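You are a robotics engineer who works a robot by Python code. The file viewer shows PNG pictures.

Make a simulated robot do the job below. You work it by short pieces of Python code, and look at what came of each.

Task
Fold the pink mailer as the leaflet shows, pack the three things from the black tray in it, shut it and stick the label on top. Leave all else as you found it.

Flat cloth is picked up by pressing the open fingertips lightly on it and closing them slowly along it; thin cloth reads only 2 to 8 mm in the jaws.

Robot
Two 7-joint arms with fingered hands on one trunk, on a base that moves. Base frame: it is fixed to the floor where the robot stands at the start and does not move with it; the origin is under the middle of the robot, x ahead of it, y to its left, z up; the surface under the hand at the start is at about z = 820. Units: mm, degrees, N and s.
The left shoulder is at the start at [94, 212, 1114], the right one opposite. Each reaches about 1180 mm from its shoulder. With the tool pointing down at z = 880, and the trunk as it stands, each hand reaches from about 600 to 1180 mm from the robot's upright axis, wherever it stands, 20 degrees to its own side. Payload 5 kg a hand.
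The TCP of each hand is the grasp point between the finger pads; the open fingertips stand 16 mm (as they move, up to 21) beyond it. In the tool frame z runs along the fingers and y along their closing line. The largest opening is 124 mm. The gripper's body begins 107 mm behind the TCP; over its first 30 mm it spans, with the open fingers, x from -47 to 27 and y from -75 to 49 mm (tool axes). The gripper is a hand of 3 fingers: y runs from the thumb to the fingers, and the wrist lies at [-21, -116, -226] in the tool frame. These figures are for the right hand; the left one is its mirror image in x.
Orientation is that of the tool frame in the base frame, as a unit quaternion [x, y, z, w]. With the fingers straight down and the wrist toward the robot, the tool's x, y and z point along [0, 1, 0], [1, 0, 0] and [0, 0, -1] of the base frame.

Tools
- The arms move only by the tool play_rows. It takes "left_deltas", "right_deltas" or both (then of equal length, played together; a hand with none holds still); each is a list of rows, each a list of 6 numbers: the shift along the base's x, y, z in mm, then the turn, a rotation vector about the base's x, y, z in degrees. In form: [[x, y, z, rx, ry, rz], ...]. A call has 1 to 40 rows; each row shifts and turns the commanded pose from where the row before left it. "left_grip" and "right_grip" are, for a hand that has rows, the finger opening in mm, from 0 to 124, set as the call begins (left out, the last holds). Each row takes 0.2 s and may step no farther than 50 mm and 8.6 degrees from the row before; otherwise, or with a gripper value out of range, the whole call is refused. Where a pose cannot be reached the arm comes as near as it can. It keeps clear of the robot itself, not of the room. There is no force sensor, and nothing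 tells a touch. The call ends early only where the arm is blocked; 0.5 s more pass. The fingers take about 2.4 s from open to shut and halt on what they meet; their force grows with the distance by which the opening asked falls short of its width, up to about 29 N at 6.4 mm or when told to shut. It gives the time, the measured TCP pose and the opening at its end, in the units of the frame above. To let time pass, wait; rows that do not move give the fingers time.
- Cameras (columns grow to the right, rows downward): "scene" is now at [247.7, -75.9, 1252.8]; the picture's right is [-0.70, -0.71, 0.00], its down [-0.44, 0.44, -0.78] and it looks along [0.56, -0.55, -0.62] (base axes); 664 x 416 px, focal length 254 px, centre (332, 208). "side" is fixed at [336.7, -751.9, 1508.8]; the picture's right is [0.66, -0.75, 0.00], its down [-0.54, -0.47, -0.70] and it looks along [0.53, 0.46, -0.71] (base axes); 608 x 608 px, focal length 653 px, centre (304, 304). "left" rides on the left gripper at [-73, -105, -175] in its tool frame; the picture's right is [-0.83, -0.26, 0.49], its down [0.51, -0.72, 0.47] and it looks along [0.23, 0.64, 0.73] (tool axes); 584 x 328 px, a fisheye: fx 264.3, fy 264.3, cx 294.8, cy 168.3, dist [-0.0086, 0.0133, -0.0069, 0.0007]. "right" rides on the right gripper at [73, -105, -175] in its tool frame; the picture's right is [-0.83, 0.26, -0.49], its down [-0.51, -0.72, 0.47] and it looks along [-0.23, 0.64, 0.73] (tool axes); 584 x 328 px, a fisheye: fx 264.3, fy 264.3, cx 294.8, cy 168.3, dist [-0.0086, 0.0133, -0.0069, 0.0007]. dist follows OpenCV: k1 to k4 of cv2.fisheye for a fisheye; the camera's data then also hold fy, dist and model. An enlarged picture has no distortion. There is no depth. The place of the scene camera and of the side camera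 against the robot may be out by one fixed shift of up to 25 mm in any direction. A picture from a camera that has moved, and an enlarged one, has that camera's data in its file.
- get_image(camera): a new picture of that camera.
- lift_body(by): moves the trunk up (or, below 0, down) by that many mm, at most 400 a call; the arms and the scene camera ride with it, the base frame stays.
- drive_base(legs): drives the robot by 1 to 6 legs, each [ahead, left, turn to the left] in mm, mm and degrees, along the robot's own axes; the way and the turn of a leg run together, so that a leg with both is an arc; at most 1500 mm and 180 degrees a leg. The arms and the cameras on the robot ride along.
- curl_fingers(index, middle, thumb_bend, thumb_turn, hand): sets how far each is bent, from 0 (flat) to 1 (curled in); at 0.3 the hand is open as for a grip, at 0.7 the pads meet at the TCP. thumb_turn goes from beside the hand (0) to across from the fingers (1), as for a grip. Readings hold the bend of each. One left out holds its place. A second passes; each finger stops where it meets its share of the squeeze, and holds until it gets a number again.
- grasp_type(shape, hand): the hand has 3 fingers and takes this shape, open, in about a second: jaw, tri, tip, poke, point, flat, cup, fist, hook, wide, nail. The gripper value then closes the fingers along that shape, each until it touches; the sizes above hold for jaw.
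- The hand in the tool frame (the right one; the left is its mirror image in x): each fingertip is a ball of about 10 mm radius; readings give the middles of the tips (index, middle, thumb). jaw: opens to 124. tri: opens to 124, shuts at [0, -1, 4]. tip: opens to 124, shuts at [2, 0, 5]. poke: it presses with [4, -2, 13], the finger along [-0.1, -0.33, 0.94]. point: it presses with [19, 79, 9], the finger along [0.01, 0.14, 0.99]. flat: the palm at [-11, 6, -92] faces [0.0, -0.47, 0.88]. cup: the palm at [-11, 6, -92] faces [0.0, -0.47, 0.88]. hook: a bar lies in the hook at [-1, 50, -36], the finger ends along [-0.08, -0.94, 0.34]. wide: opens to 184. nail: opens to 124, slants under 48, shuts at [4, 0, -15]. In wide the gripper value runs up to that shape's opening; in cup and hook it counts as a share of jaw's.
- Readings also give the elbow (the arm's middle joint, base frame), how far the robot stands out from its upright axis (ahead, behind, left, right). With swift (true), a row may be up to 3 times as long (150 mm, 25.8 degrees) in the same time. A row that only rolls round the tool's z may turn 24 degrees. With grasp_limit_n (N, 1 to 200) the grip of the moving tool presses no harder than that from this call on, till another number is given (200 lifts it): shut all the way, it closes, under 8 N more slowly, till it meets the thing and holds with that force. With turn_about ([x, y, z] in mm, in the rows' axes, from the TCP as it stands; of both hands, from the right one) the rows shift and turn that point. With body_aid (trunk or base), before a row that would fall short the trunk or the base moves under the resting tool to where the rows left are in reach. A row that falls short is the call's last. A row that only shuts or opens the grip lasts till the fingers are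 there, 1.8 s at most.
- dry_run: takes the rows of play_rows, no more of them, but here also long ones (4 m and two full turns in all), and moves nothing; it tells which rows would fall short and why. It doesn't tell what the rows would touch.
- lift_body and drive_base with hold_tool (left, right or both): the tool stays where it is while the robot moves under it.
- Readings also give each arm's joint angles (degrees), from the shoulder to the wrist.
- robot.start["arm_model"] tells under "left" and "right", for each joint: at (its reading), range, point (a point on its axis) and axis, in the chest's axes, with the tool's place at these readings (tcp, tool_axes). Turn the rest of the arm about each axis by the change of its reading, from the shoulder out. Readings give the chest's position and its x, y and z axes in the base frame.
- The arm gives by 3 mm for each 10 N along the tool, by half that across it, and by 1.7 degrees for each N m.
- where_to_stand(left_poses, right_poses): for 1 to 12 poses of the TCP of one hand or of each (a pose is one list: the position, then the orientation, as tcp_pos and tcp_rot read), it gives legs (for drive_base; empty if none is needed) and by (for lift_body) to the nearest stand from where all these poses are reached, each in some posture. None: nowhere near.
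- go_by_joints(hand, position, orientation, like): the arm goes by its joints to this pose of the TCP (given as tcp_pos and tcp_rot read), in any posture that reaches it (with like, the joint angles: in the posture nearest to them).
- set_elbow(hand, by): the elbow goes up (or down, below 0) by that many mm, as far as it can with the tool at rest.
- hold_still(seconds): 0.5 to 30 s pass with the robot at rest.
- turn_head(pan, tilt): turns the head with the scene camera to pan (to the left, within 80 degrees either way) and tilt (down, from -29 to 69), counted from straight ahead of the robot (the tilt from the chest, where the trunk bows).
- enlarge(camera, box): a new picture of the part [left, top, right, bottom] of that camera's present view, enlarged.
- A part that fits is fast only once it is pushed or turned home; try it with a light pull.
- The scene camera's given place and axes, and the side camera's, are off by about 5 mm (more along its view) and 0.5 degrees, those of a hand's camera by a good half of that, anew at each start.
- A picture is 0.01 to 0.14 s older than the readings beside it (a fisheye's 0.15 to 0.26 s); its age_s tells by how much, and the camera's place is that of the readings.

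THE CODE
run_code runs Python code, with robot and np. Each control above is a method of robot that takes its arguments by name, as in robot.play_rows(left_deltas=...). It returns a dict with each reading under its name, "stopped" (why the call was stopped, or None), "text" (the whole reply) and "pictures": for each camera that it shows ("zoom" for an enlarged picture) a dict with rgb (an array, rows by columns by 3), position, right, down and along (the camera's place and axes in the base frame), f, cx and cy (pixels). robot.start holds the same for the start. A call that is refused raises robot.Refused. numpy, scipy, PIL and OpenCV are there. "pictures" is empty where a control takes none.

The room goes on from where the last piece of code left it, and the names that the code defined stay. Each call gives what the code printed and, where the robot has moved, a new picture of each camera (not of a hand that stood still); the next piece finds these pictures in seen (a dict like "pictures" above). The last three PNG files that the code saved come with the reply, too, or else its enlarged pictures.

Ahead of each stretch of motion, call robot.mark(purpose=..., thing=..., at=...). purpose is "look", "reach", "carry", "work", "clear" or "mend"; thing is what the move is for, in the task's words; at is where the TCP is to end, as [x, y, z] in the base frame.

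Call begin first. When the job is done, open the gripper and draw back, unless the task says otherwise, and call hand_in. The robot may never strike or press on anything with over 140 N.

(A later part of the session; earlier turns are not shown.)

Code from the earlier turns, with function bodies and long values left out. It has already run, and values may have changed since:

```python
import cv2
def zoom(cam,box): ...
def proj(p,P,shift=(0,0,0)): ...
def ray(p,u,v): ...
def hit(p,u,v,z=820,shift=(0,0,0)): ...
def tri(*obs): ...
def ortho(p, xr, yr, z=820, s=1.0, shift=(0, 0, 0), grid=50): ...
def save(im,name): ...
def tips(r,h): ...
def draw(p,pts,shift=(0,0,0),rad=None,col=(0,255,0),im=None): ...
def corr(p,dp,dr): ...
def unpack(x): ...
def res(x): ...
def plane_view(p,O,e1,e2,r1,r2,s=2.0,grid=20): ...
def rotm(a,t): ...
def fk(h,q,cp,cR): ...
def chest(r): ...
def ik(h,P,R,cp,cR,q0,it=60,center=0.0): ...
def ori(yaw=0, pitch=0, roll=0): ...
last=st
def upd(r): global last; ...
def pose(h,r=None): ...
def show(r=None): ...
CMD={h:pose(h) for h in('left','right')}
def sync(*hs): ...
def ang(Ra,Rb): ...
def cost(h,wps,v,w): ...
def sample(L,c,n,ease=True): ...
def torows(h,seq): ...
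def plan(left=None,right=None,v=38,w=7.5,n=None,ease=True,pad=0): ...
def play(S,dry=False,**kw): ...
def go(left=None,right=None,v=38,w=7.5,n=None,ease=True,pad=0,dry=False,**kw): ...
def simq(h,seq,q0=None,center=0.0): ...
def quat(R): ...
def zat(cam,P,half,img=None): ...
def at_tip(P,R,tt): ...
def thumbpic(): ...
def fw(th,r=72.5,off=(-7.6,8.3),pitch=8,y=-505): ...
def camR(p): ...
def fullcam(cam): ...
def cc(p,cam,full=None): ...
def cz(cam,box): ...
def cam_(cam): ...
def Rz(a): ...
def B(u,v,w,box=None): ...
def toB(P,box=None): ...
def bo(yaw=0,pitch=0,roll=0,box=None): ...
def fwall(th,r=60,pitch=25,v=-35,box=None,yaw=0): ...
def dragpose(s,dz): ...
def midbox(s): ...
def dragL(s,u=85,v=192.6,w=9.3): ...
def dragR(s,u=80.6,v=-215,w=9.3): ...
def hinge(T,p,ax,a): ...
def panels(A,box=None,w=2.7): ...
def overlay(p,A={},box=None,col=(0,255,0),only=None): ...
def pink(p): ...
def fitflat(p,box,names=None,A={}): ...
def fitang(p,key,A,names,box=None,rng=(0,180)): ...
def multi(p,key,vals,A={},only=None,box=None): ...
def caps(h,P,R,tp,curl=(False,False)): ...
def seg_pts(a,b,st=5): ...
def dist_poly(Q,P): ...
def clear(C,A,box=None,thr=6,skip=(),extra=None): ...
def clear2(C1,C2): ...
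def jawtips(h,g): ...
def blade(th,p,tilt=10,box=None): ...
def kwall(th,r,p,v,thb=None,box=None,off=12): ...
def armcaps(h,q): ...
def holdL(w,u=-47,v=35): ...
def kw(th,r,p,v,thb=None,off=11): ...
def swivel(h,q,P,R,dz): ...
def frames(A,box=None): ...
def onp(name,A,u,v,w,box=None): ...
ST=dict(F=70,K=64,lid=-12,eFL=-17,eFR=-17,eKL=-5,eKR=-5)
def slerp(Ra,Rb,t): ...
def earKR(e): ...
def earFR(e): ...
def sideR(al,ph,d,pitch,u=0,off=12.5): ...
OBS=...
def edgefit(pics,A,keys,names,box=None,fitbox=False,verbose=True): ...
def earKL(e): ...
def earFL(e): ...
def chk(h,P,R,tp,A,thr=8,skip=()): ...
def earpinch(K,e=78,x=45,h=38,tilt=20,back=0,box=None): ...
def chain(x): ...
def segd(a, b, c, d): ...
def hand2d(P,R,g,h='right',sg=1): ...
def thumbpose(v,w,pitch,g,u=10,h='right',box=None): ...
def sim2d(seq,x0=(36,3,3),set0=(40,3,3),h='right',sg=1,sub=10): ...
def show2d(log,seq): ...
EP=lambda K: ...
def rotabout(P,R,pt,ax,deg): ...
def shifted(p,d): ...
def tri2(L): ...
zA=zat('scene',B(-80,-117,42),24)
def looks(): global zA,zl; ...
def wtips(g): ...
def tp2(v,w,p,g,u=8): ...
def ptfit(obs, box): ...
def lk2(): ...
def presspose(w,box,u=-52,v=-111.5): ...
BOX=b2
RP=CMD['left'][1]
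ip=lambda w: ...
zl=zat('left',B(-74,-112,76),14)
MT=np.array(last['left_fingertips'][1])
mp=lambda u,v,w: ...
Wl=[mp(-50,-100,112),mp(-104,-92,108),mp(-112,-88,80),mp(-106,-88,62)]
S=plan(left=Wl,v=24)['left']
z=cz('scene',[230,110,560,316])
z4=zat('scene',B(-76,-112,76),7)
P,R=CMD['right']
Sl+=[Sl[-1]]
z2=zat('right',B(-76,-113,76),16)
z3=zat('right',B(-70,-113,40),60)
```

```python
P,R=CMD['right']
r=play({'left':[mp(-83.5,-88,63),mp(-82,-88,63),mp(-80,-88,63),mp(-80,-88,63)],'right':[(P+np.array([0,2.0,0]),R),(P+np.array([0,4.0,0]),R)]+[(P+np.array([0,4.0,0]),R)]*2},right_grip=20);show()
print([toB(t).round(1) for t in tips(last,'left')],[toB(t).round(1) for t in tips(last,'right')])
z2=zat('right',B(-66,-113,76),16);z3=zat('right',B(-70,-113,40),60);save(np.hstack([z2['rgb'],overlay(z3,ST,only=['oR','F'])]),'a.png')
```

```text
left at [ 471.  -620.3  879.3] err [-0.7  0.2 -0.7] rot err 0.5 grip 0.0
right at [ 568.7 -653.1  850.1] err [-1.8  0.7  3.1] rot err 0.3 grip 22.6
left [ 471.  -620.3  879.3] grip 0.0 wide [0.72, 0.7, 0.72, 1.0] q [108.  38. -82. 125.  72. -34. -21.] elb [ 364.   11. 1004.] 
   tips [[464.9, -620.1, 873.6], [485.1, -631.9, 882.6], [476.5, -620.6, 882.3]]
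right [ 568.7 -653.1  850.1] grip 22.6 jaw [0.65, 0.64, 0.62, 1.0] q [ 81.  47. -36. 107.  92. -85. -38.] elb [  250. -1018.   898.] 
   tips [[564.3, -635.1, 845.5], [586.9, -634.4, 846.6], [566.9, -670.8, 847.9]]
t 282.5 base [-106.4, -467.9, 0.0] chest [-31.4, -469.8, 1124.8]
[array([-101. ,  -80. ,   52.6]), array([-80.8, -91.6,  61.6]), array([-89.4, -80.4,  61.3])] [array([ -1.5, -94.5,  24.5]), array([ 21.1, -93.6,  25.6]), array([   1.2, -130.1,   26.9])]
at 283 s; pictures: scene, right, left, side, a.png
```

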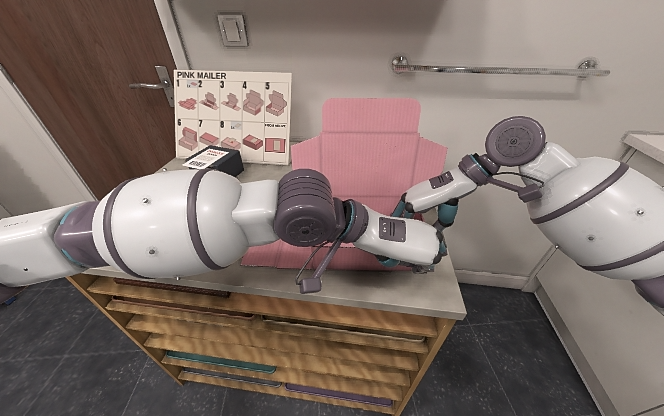

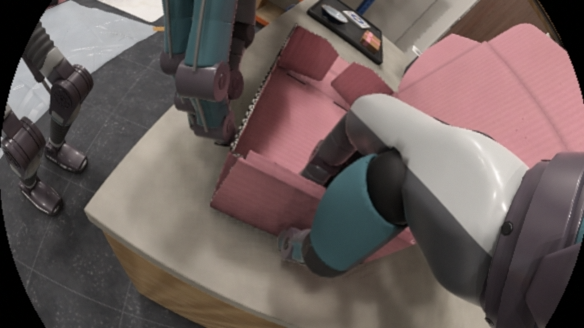

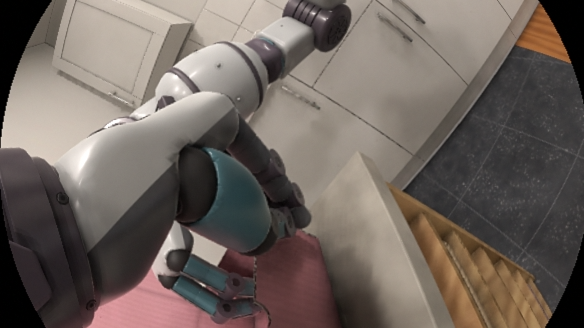

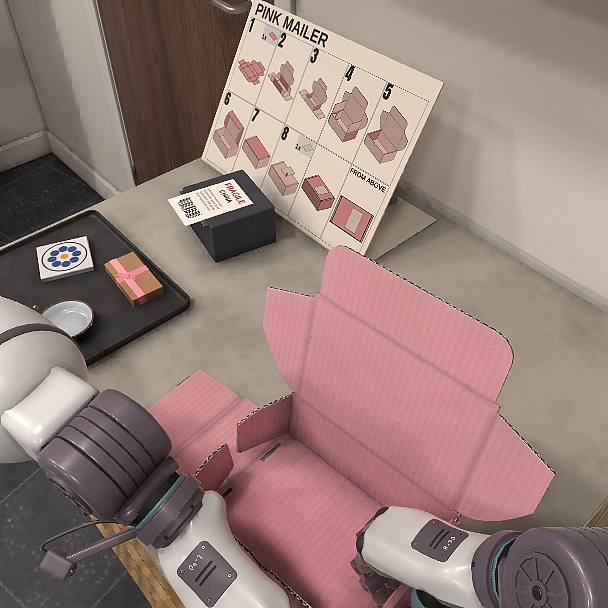

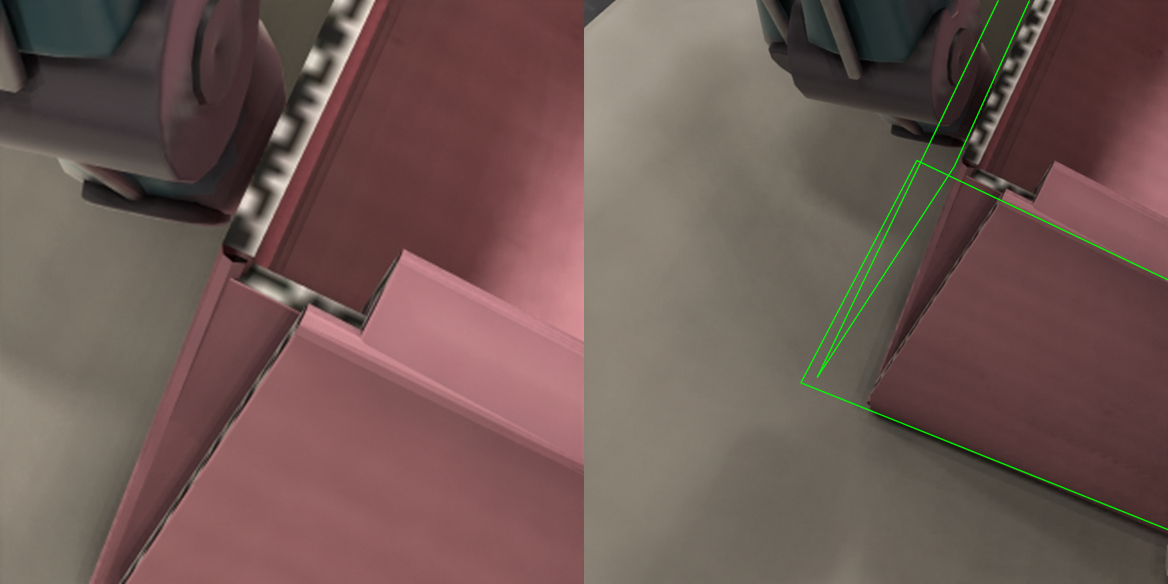

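```python
zs=cz('side',[110,350,330,570]);save(zs['rgb'],'c.png')
```

```text
at 283 s; pictures: c.png
```

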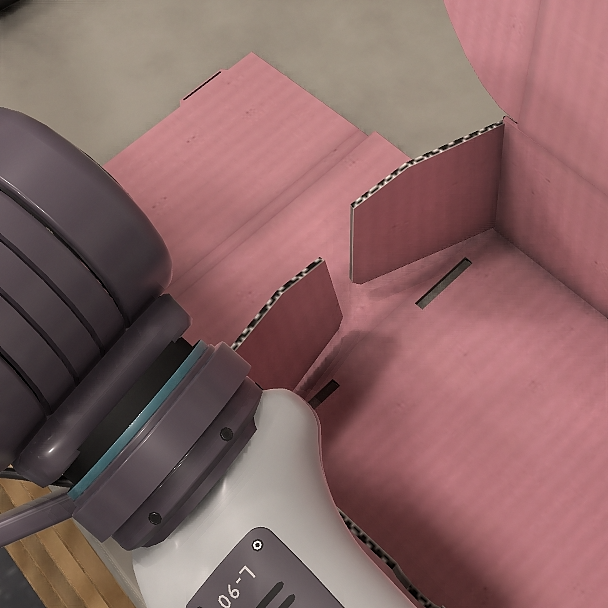

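```python
b1=ptfit([(zs,418,305,(25,111.2,2.7)),(zs,469,261,(56,111.2,2.7)),(zs,253,53,(71,272,2.7)),(zs,373,133,(78,193,2.7)),(zs,495,229,(75.2,113.2,2.7))],BOX)
ua=Rz(b1['a'])@[1,0,0];va=Rz(b1['a'])@[0,1,0]
ims=[]
for (u0,u1,v0,v1) in[(15,85,250,285),(15,85,180,215),(5,75,95,130)]:
    zz=zat('side',B((u0+u1)/2,(v0+v1)/2,2.7,b1),36)
    ims.append(plane_view(zz,B(0,0,2.7,b1),ua,va,(u0,u1),(v0,v1),s=12,grid=5))
save(np.vstack(ims),'a.png')
zz=zat('side',B(40,272,2.7,b1),14);save(zz['rgb'],'b.png')
zz=zat('side',B(40,111,2.7,b1),14);save(zz['rgb'],'c.png')
```

```text
[ 580.5 -540.1   -0.8] [ 0.1  0.8  0.  -0.4  0.4 -0.6 -1.3 -0.2  0.8  0.4]
at 283 s; pictures: a.png, b.png, c.png
```

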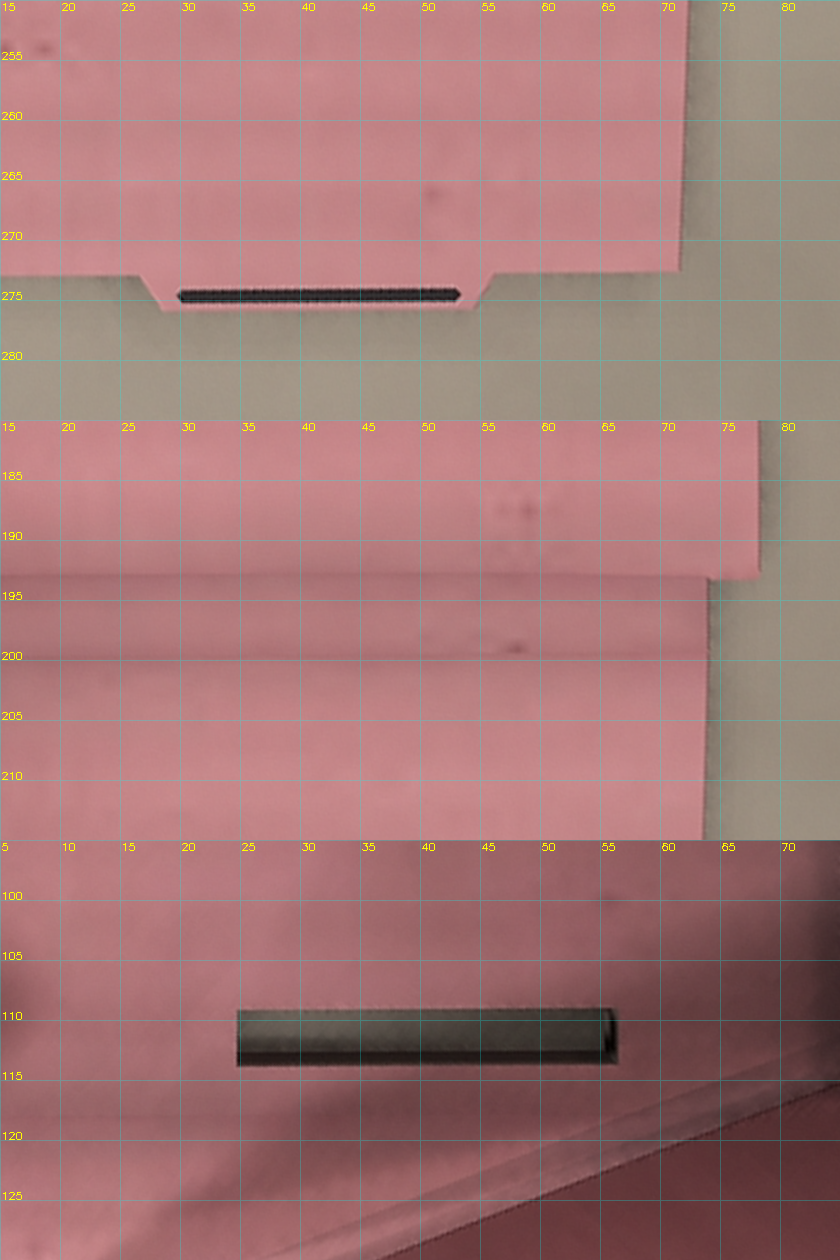

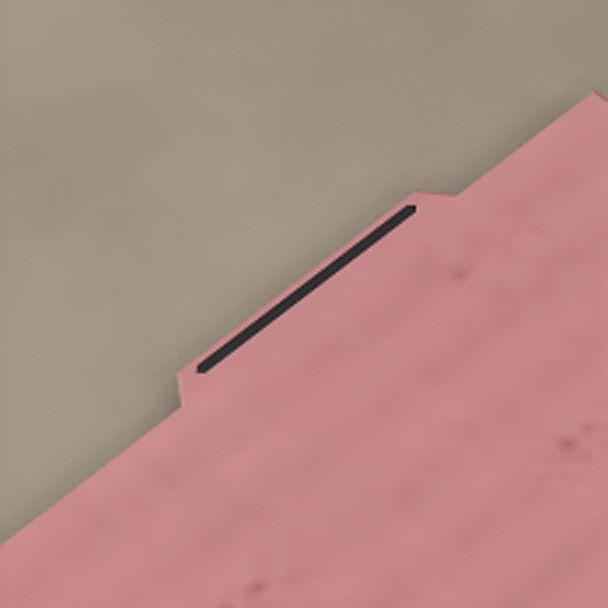

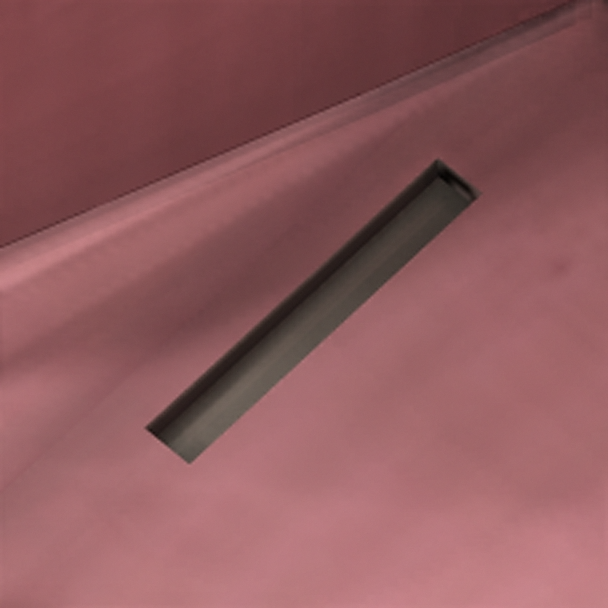

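```python
BOX=dict(c=np.array([580.5,-541.,821]),a=-0.8);vax=Rz(BOX['a'])@[0,1,0];uax=Rz(BOX['a'])@[1,0,0]
ST.update(F=83.5,K=83,lid=-6,oR=89,sR=55,iR=115,eFL=80,eKL=73)
print([toB(t).round(0) for t in tips(last,'right')],toB(CMD['left'][0]))
RV=bo(-2,0,-64);PL,RL=CMD['left']
Wl=[(B(-135,-70,75),RL),(B(-140,40,105),slerp(RL,RV,0.2)),(B(-110,170,110),slerp(RL,RV,0.5)),(B(-40,215,75),slerp(RL,RV,0.85)),(B(-5,190,42),RV),(B(-5,150,35),RV)]
Sl=plan(left=Wl,v=36,w=7)['left'];ol=simq('left',Sl)
for i,(p,R) in enumerate(Sl):
    g=min(184,10.3*max(0,i-1));C=caps('left',p,R,wtips(g))+armcaps('left',ol[i][0])
    print(i,int(g),toB(p).round(0),np.round(ol[i][0]),round(ol[i][1],1),np.round(ol[i][3]),clear(C,ST,thr=12,extra=OBS))
```

```text
[array([-15., -94.,  24.]), array([  8., -93.,  26.]), array([ -12., -130.,   27.])] [-107.7  -81.    59. ]
0 0 [-120.  -76.   66.] [108.  39. -81. 127.  70. -35. -19.] 0.0 [ 363.   17. 1005.] {'middletip-F': 10}
1 0 [-135.  -60.   78.] [108.  42. -80. 130.  70. -35. -16.] 0.0 [ 350.   34. 1009.] {}
2 10 [-137.  -28.   86.] [107.  47. -78. 132.  74. -33. -14.] 0.0 [ 324.   66. 1012.] {}
3 20 [-138.    3.   95.] [106.  52. -77. 133.  79. -31. -13.] 0.0 [ 294.   96. 1017.] {}
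4 30 [-140.   35.  104.] [105.  57. -76. 134.  84. -29. -13.] 0.0 [ 263.  123. 1024.] {}
5 41 [-135.   61.  106.] [104.  60. -75. 134.  90. -27. -13.] 0.0 [ 237.  141. 1028.] {}
6 51 [-129.   86.  107.] [103.  64. -74. 133.  96. -25. -14.] 0.0 [ 212.  157. 1032.] {}
7 61 [-124.  110.  108.] [101.  67. -72. 132. 103. -24. -15.] 0.0 [ 188.  170. 1035.] {}
8 72 [-118.  135.  109.] [ 99.  70. -71. 131. 109. -23. -16.] 0.0 [ 165.  180. 1039.] {}
9 82 [-112.  160.  110.] [ 97.  73. -70. 130. 116. -23. -17.] 0.0 [ 143.  189. 1044.] {}
10 92 [-103.  174.  107.] [ 96.  74. -70. 129. 119. -22. -15.] 0.0 [ 134.  193. 1046.] {}
11 103 [-92. 182. 101.] [ 96.  74. -70. 127. 120. -20. -11.] 0.0 [ 132.  193. 1045.] {}
12 113 [-80. 189.  95.] [ 96.  74. -72. 126. 121. -19.  -7.] 0.0 [ 131.  194. 1045.] {}
13 123 [-69. 197.  89.] [ 96.  74. -73. 124. 121. -18.  -2.] 0.0 [ 131.  194. 1045.] {}
14 133 [-57. 204.  84.] [ 96.  75. -75. 123. 121. -16.   4.] 0.0 [ 131.  194. 1045.] {}
15 144 [-46. 211.  78.] [ 98.  74. -77. 122. 120. -15.  10.] 0.0 [ 132.  194. 1047.] {}
16 154 [-33. 210.  69.] [100.  74. -81. 121. 116. -13.  19.] 0.0 [ 141.  191. 1048.] {}
17 164 [-20. 201.  56.] [106.  72. -89. 120. 108.  -9.  34.] 0.0 [ 159.  185. 1054.] {}
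18 175 [ -6. 191.  43.] [ 115.   69. -101.  119.   93.   -5.   56.] 0.0 [ 182.  177. 1073.] {}
19 184 [ -5. 165.  38.] [105.  67. -90. 119.  67.  -9.  81.] 0.0 [ 191.  169. 1040.] {}
20 184 [ -5. 150.  35.] [101.  66. -85. 120.  61. -11.  86.] 0.0 [ 197.  163. 1022.] {}
at 283 s; pictures: none, as the robot has not moved
```

```python
import inspect
print(BOX,ST)
show()
looks()
```

```text
{'c': array([ 580.5, -541. ,  821. ]), 'a': -0.8} {'F': 83.5, 'K': 83, 'lid': -6, 'eFL': 80, 'eFR': 90, 'eKL': 73, 'eKR': 90, 'oR': 89, 'sR': 55, 'iR': 115}
left [ 471.  -620.3  879.3] grip 0.0 wide [0.72, 0.7, 0.72, 1.0] q [108.  38. -82. 125.  72. -34. -21.] elb [ 364.   11. 1004.] 
   tips [[464.9, -620.1, 873.6], [485.1, -631.9, 882.6], [476.5, -620.6, 882.3]]
right [ 568.7 -653.1  850.1] grip 22.6 jaw [0.65, 0.64, 0.62, 1.0] q [ 81.  47. -36. 107.  92. -85. -38.] elb [  250. -1018.   898.] 
   tips [[564.3, -635.1, 845.5], [586.9, -634.4, 846.6], [566.9, -670.8, 847.9]]
t 282.5 base [-106.4, -467.9, 0.0] chest [-31.4, -469.8, 1124.8]
[array([-15., -94.,  24.]), array([  8., -93.,  26.]), array([ -12., -130.,   27.])]
at 283 s; pictures: a.png
```

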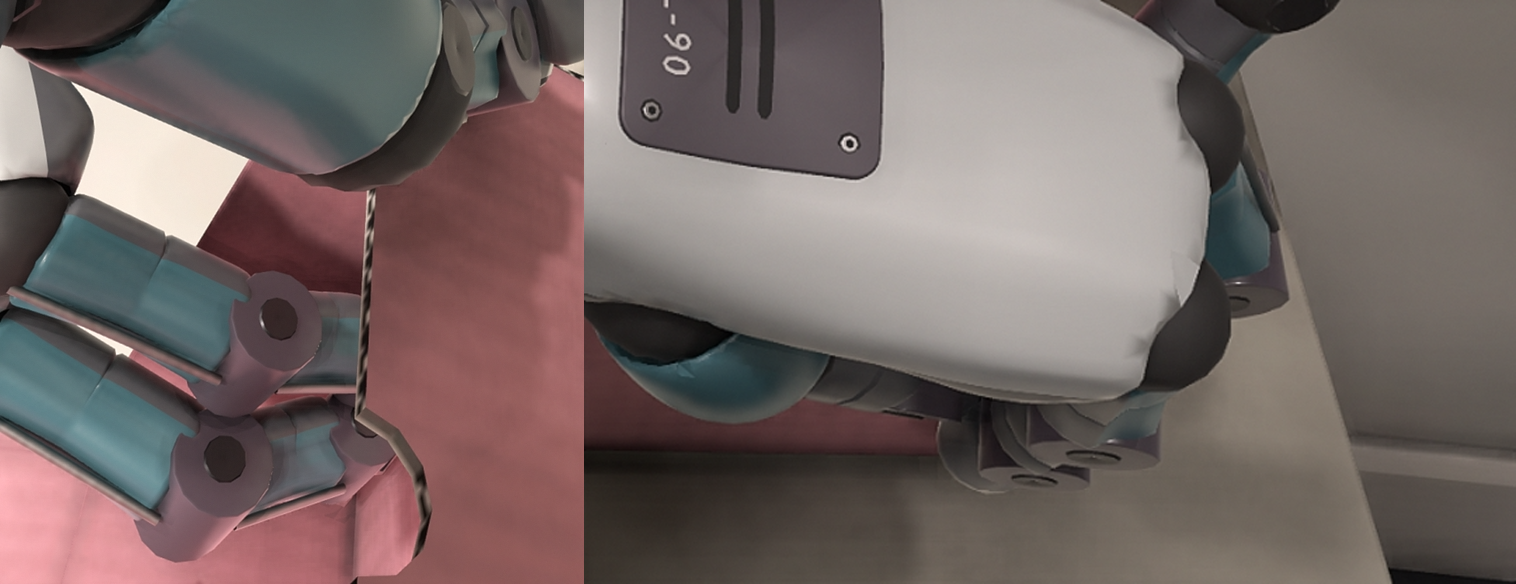

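```python
print([ (toB(p).round(0)) for p,R in Sl])
zs=cz('side',[60,250,418,608]);save(np.hstack([zs['rgb'],overlay(zs,ST,BOX)]),'a.png')
save(np.hstack([robot.get_image(camera='left')['pictures']['left']['rgb'],robot.get_image(camera='right')['pictures']['right']['rgb']]),'b.png')
save(robot.get_image(camera='side')['pictures']['side']['rgb'],'c.png')
```

```text
[array([-120.,  -76.,   66.]), array([-135.,  -60.,   78.]), array([-137.,  -28.,   86.]), array([-138.,    3.,   95.]), array([-140.,   35.,  104.]), array([-135.,   61.,  106.]), array([-129.,   86.,  107.]), array([-124.,  110.,  108.]), array([-118.,  135.,  109.]), array([-112.,  160.,  110.]), array([-103.,  174.,  107.]), array([-92., 182., 101.]), array([-80., 189.,  95.]), array([-69., 197.,  89.]), array([-57., 204.,  84.]), array([-46., 211.,  78.]), array([-33., 210.,  69.]), array([-20., 201.,  56.]), array([ -6., 191.,  43.]), array([ -5., 165.,  38.]), array([ -5., 150.,  35.])]
at 283 s; pictures: a.png, b.png, c.png
```

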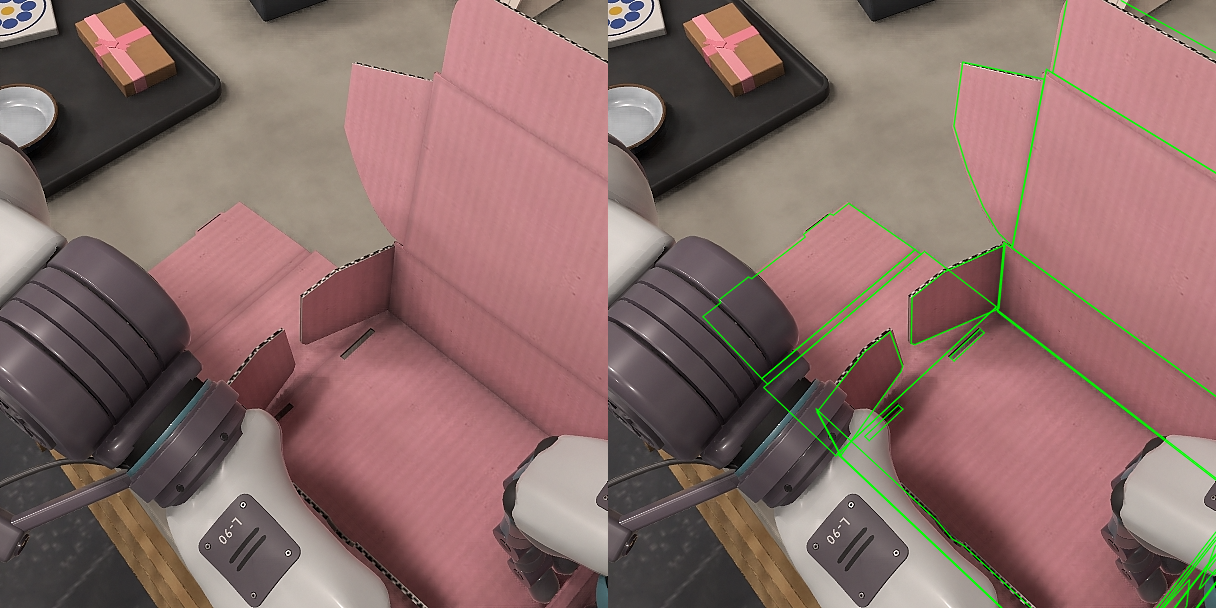

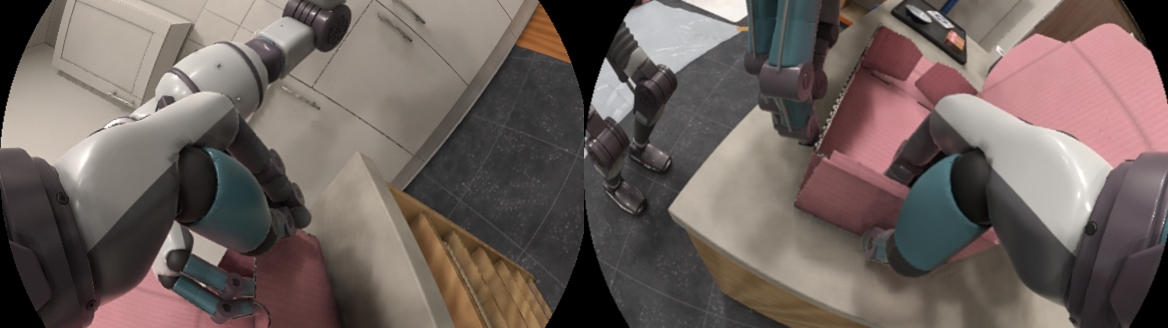

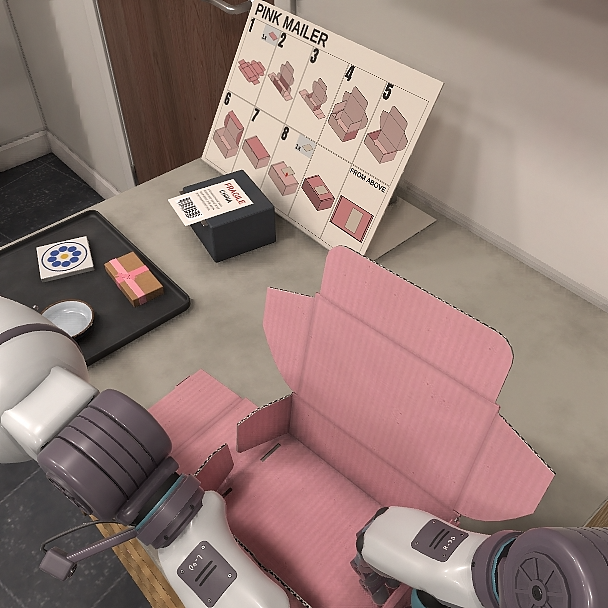

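```python
robot.mark(purpose='reach',thing='pink mailer front and back walls',at=B(-5,150,35).round().tolist())
r=play({'left':Sl},left_grip=184)
show();print([toB(t).round(0) for t in tips(last,'left')])
zs=cz('side',[110,300,418,608]);save(np.hstack([zs['rgb'],overlay(zs,ST,BOX)]),'a.png')
```

```text
left at [ 579.  -390.9  857.2] err [1.4 0.  1.2] rot err 0.3 grip 183.0
left [ 579.  -390.9  857.2] grip 183.0 wide [0.15, 0.16, 0.0, 1.0] q [102.  65. -86. 119.  62. -10.  85.] elb [ 197.  162. 1026.] 
   tips [[680.2, -383.1, 872.7], [682.0, -373.2, 852.1], [477.9, -368.5, 864.3]]
right [ 568.9 -653.3  849.9] grip 15.8 jaw [0.65, 0.64, 0.64, 1.0] q [ 81.  47. -36. 107.  92. -85. -38.] elb [  250. -1018.   898.] 
   tips [[562.9, -635.4, 845.5], [587.2, -636.9, 845.5], [567.1, -673.4, 846.4]]
t 287.5 base [-106.4, -467.9, 0.0] chest [-31.3, -469.9, 1125.2]
[array([ 97., 159.,  52.]), array([ 99., 169.,  31.]), array([-105.,  171.,   43.])]
at 288 s; pictures: scene, right, left, side, a.png
```

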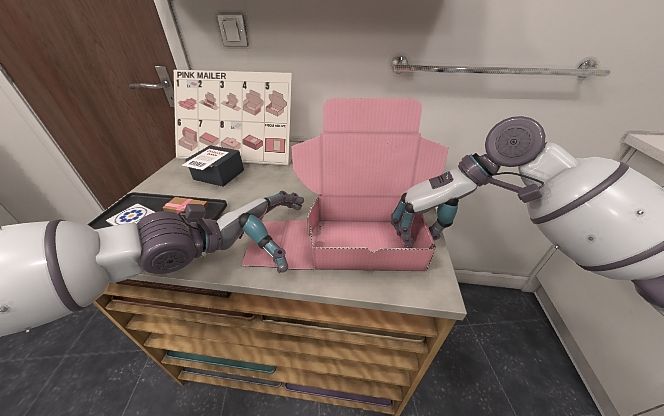

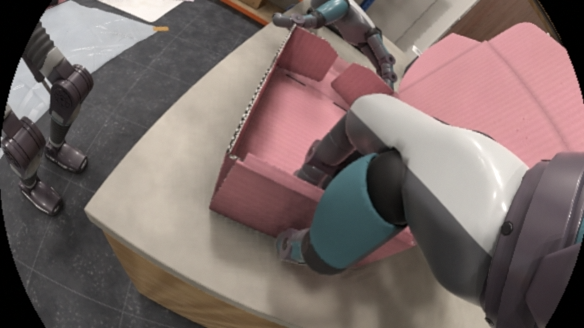

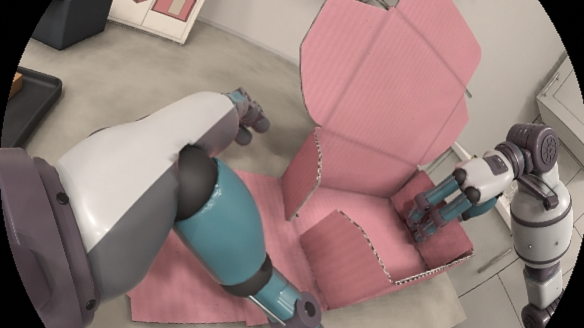

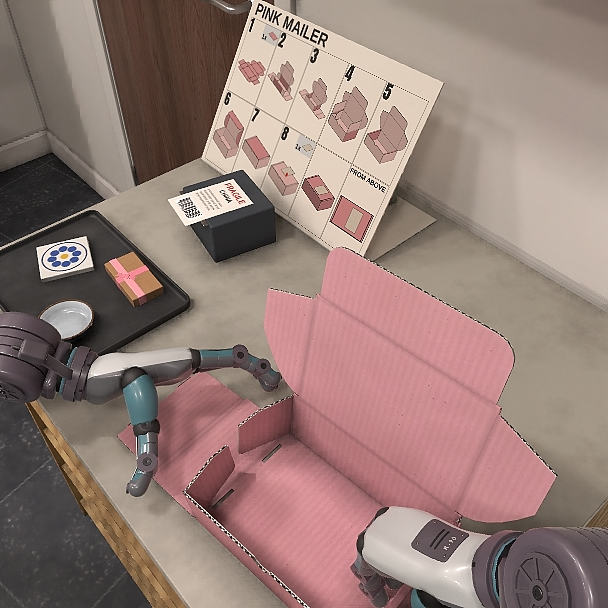

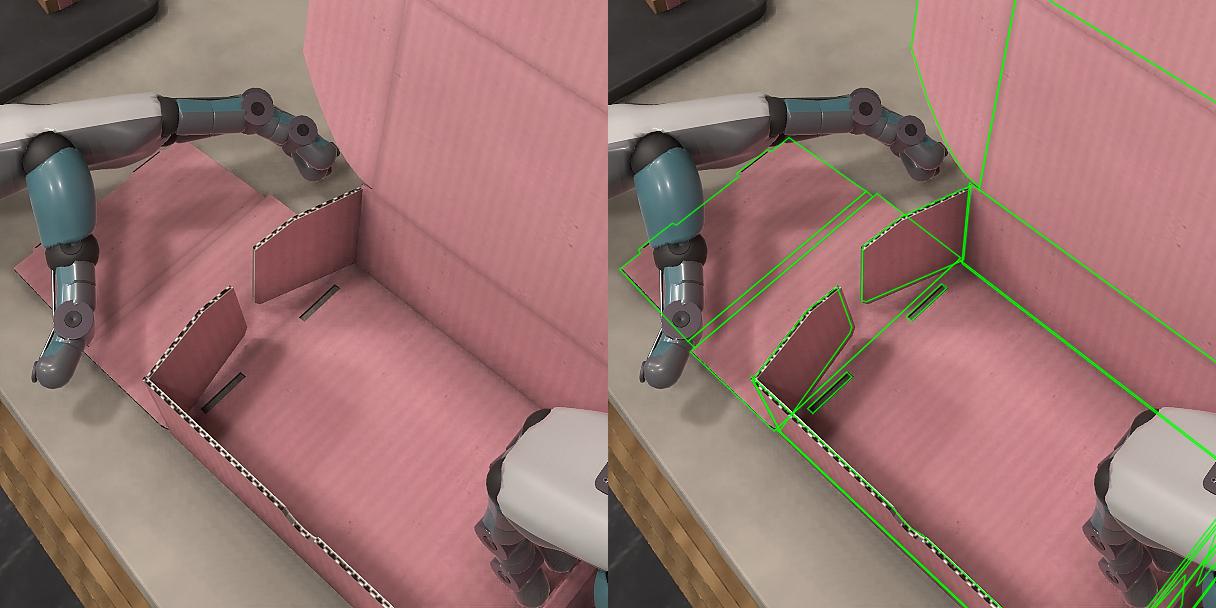

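```python
z1=zat('left',B(0,-108,35),50);save(z1['rgb'],'d.png')
z2=zat('scene',B(-20,-110,42),30);save(z2['rgb'],'e.png')
z3=zat('right',B(-70,-112,50),45);save(z3['rgb'],'f.png')
```

```text
at 288 s; pictures: d.png, e.png, f.png
```

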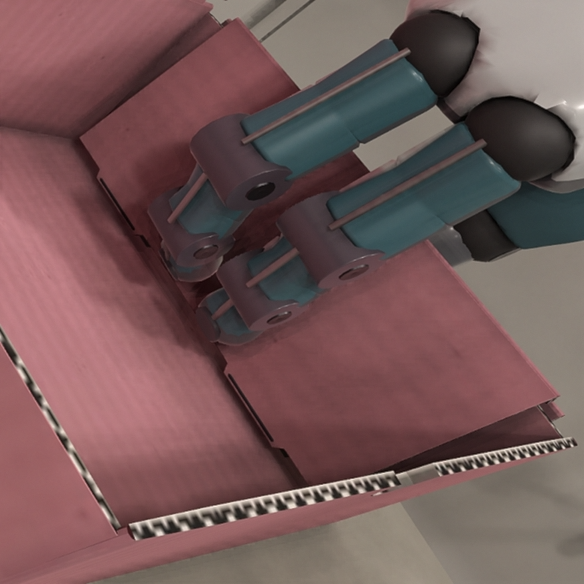

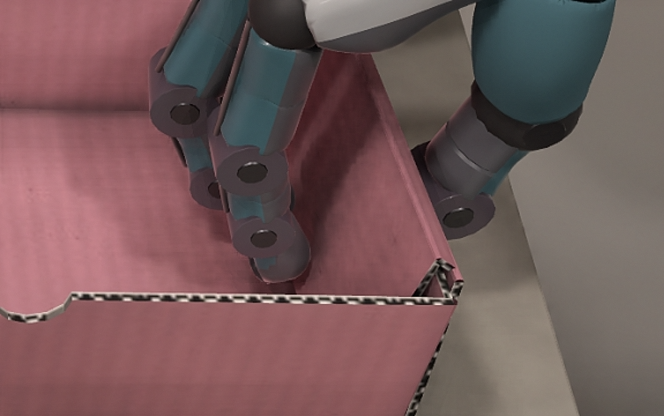

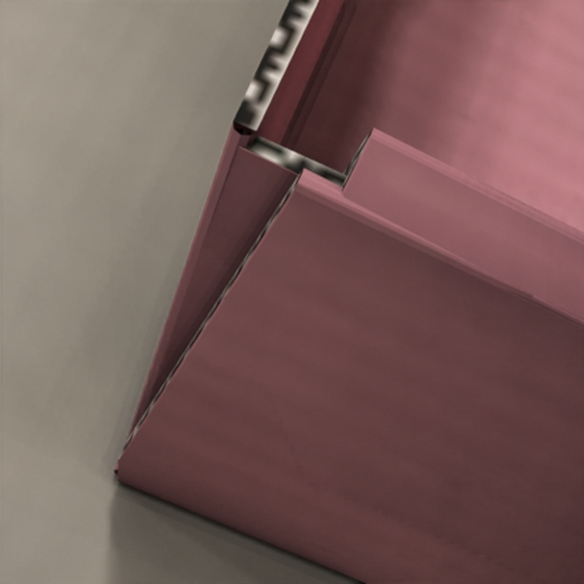

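```python
robot.mark(purpose='work',thing='pink mailer front and back walls',at=B(-5,91,34).round().tolist())
r=go(left=[(B(-5,91,34),RV)],v=14)
show();print([toB(t).round(0) for t in tips(last,'left')])
zs=cz('side',[110,300,418,608]);save(np.hstack([zs['rgb'],overlay(zs,ST,BOX)]),'a.png')
looks()
```

```text
left at [ 577.4 -448.9  854.7] err [ 0.6  1.  -0.3] rot err 0.4 grip 183.6
left [ 577.4 -448.9  854.7] grip 183.6 wide [0.15, 0.16, 0.0, 1.0] q [ 92.  58. -76. 120.  48. -18.  96.] elb [223. 131. 974.] 
   tips [[678.6, -441.4, 870.3], [680.5, -431.5, 849.6], [475.2, -424.7, 862.1]]
right [ 568.8 -653.3  849.9] grip 15.9 jaw [0.65, 0.64, 0.64, 1.0] q [ 81.  47. -36. 107.  92. -85. -38.] elb [  249. -1018.   905.] 
   tips [[563.1, -637.3, 845.9], [587.1, -636.9, 845.5], [567.0, -673.4, 846.4]]
t 289.4 base [-106.4, -467.9, 0.0] chest [-32.9, -468.9, 1128.8]
[array([ 97., 101.,  49.]), array([ 98., 111.,  29.]), array([-107.,  115.,   41.])]
[array([-16., -97.,  25.]), array([  8., -96.,  25.]), array([ -12., -133.,   25.])]
at 289 s; pictures: scene, left, side, a.png
```

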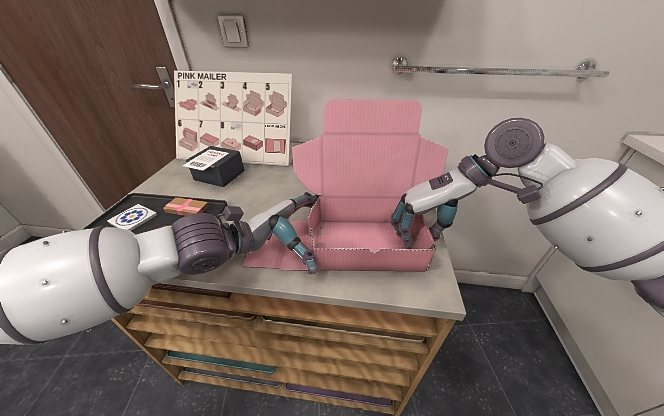

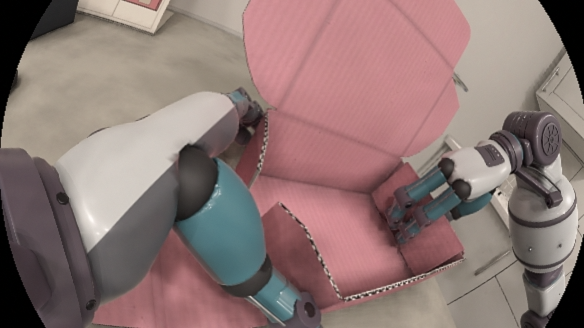

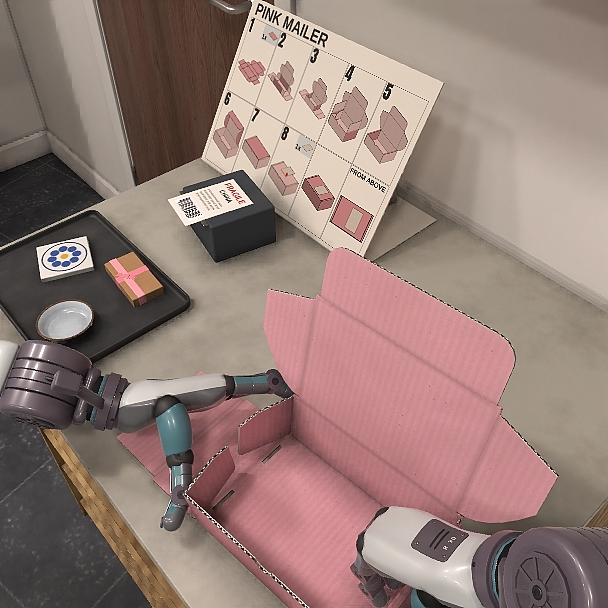

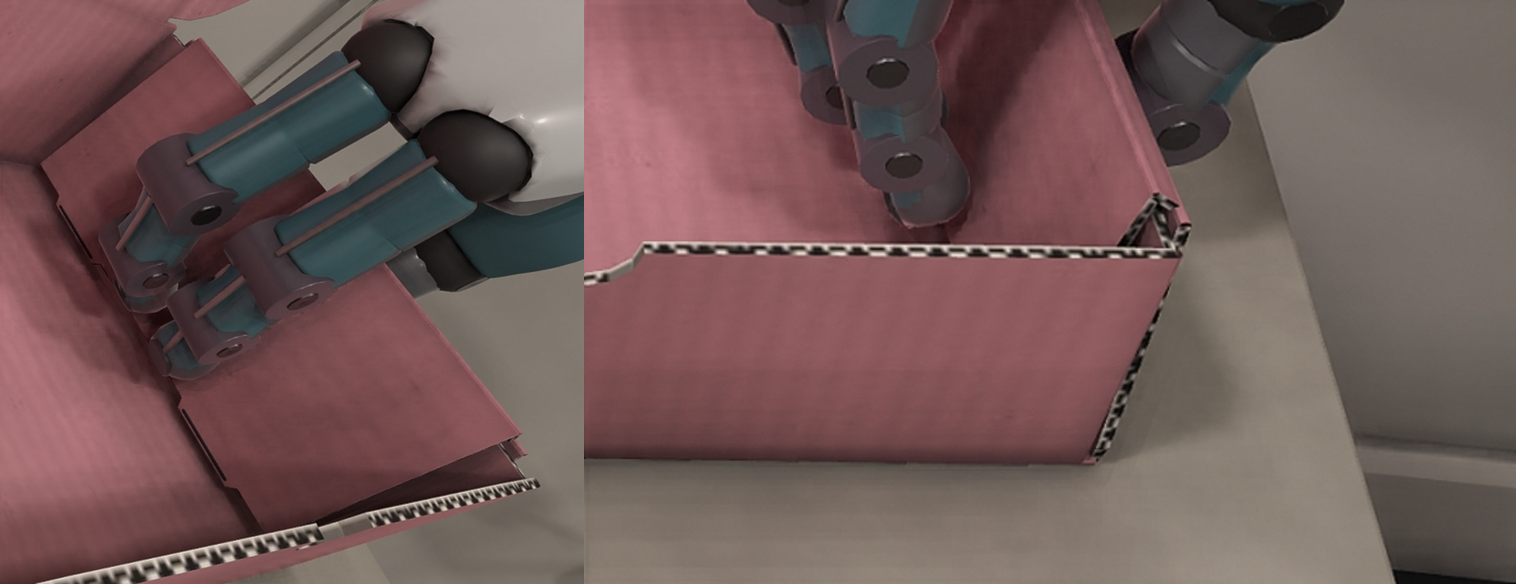

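```python
r=play({'right':[CMD['right']]},right_grip=28)
r=upd(robot.curl_fingers(thumb_bend=0.2,hand='left'))
show();print([toB(t).round(0) for t in tips(last,'left')])
looks();lk=[zl,zA]
zs=cz('side',[110,300,418,608]);save(np.hstack([zs['rgb'],overlay(zs,{**ST,'F':90,'K':90},BOX)]),'c.png')
```

```text
right at [ 568.7 -653.   849.9] err [-1.8  0.8  2.9] rot err 0.3 grip 27.1
left [ 577.8 -449.1  854.7] grip 166.5 fingers [0.14, 0.16, 0.28, 1.0] q [ 92.  58. -76. 120.  48. -18.  96.] elb [222. 131. 974.] 
   tips [[680.9, -440.8, 871.1], [680.8, -431.5, 849.2], [504.6, -429.6, 832.4]]
right [ 569.  -653.8  847.3] grip 27.7 jaw [0.61, 0.6, 0.6, 1.0] q [ 81.  47. -36. 107.  92. -85. -38.] elb [  250. -1017.   904.] 
   tips [[563.5, -630.2, 841.4], [587.4, -631.3, 842.3], [566.1, -679.5, 844.1]]
t 292.3 base [-106.4, -468.0, 0.0] chest [-32.7, -469.1, 1128.8]
[array([ 99., 102.,  50.]), array([ 99., 111.,  28.]), array([-77., 110.,  11.])]
[array([-16., -89.,  20.]), array([  8., -90.,  21.]), array([ -12., -139.,   23.])]
at 293 s; pictures: scene, right, left, side, a.png, c.png
```

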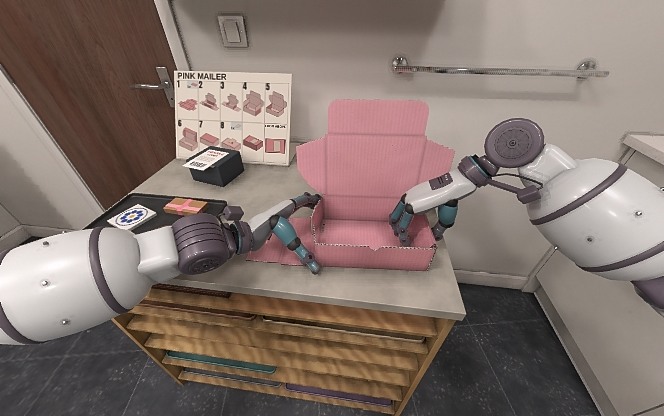

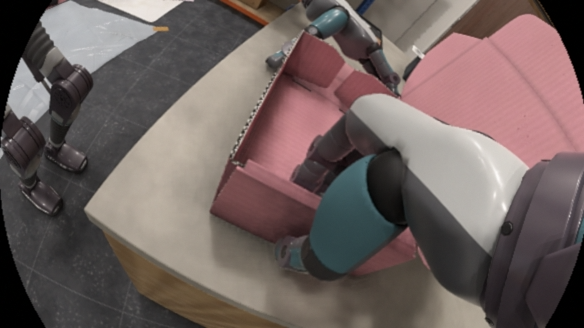

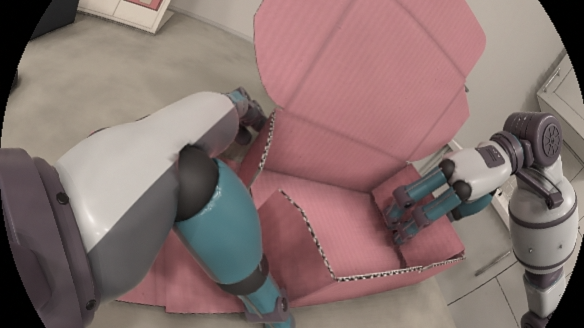

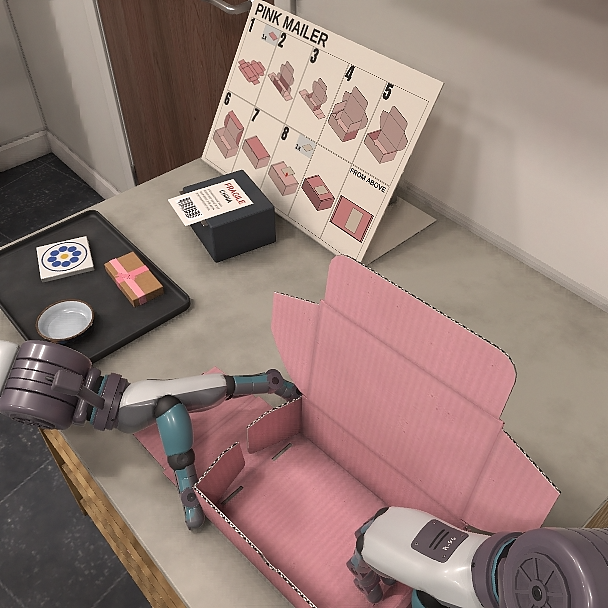

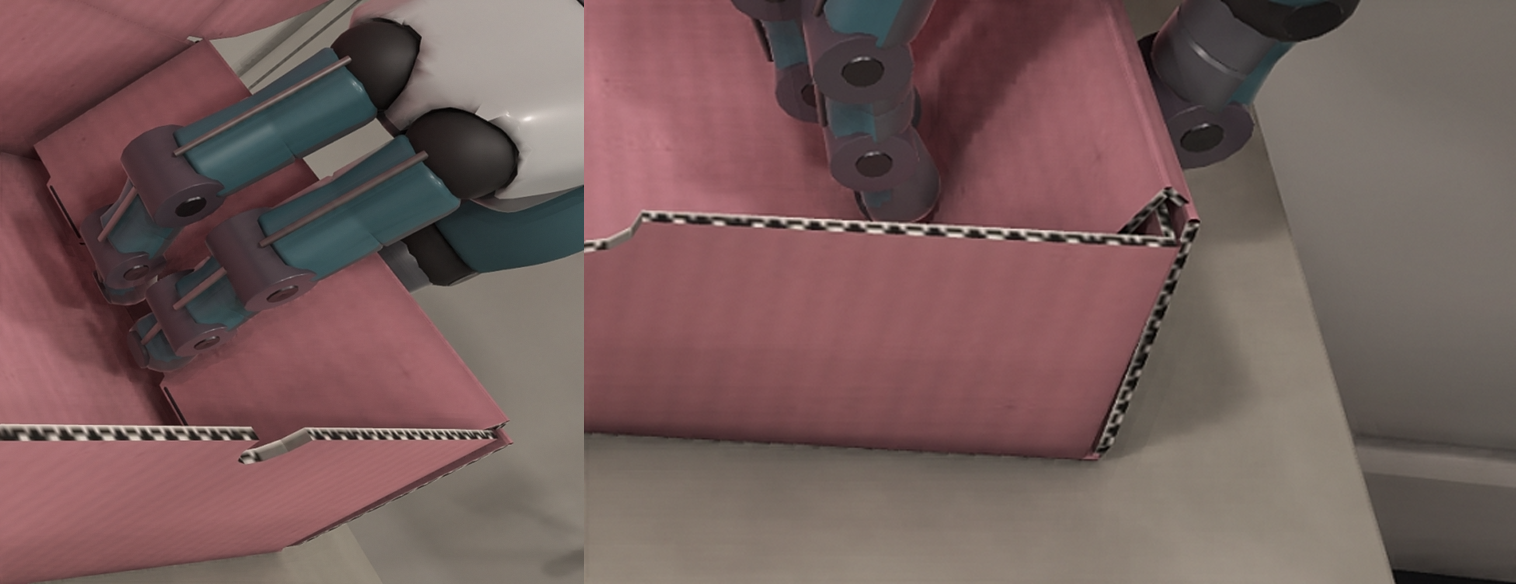

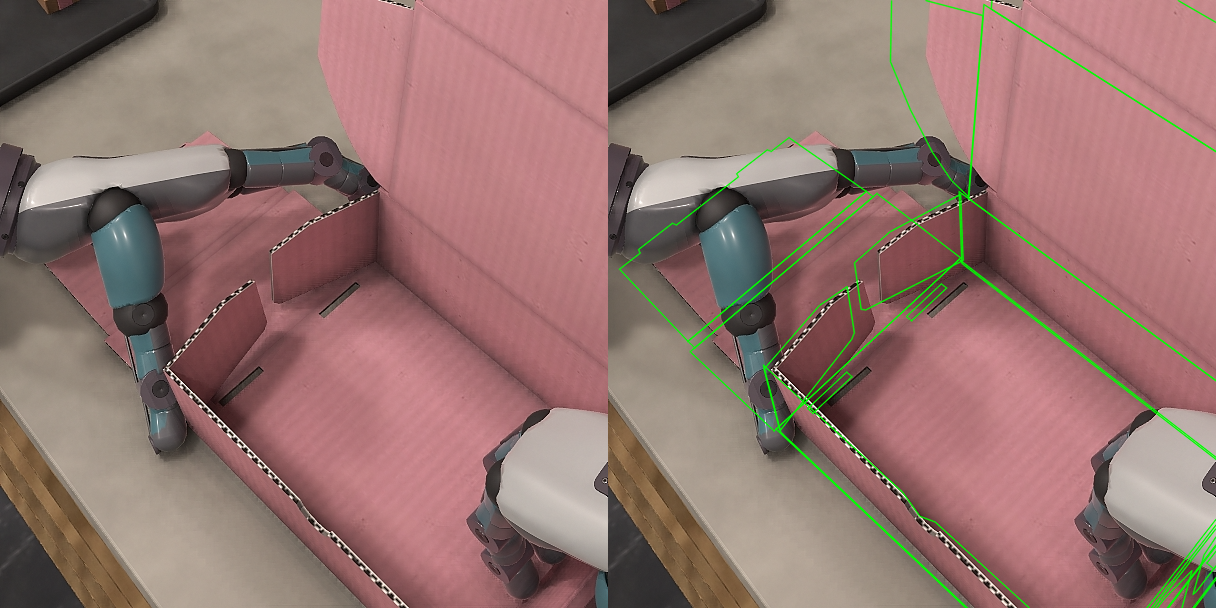

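```python
r=upd(robot.hold_still(seconds=0.5)) if False else None
zs=cz('side',[110,300,418,608]);zs2=cz('side',[250,230,608,588]);zc=cz('scene',[230,80,530,290])
A,b=edgefit([zs2,zc],{**ST,'F':89,'K':85},['K','lid'],['lid','dL','dR','tuck'],box=dict(c=np.array([585,-544,821.]),a=-3),fitbox=False)
im=zs['rgb'];save(cv2.resize(im,None,fx=2,fy=2,interpolation=cv2.INTER_CUBIC),'a.png');save(cv2.resize(zc['rgb'],None,fx=2,fy=2,interpolation=cv2.INTER_CUBIC),'b.png');print(im.shape,zc['rgb'].shape)
```

```text
{'K': np.float64(86.3), 'lid': np.float64(-2.7)} {'c': array([ 585., -544.,  821.]), 'a': -3}
(608, 608, 3) (416, 664, 3)
at 293 s; pictures: a.png, b.png
```

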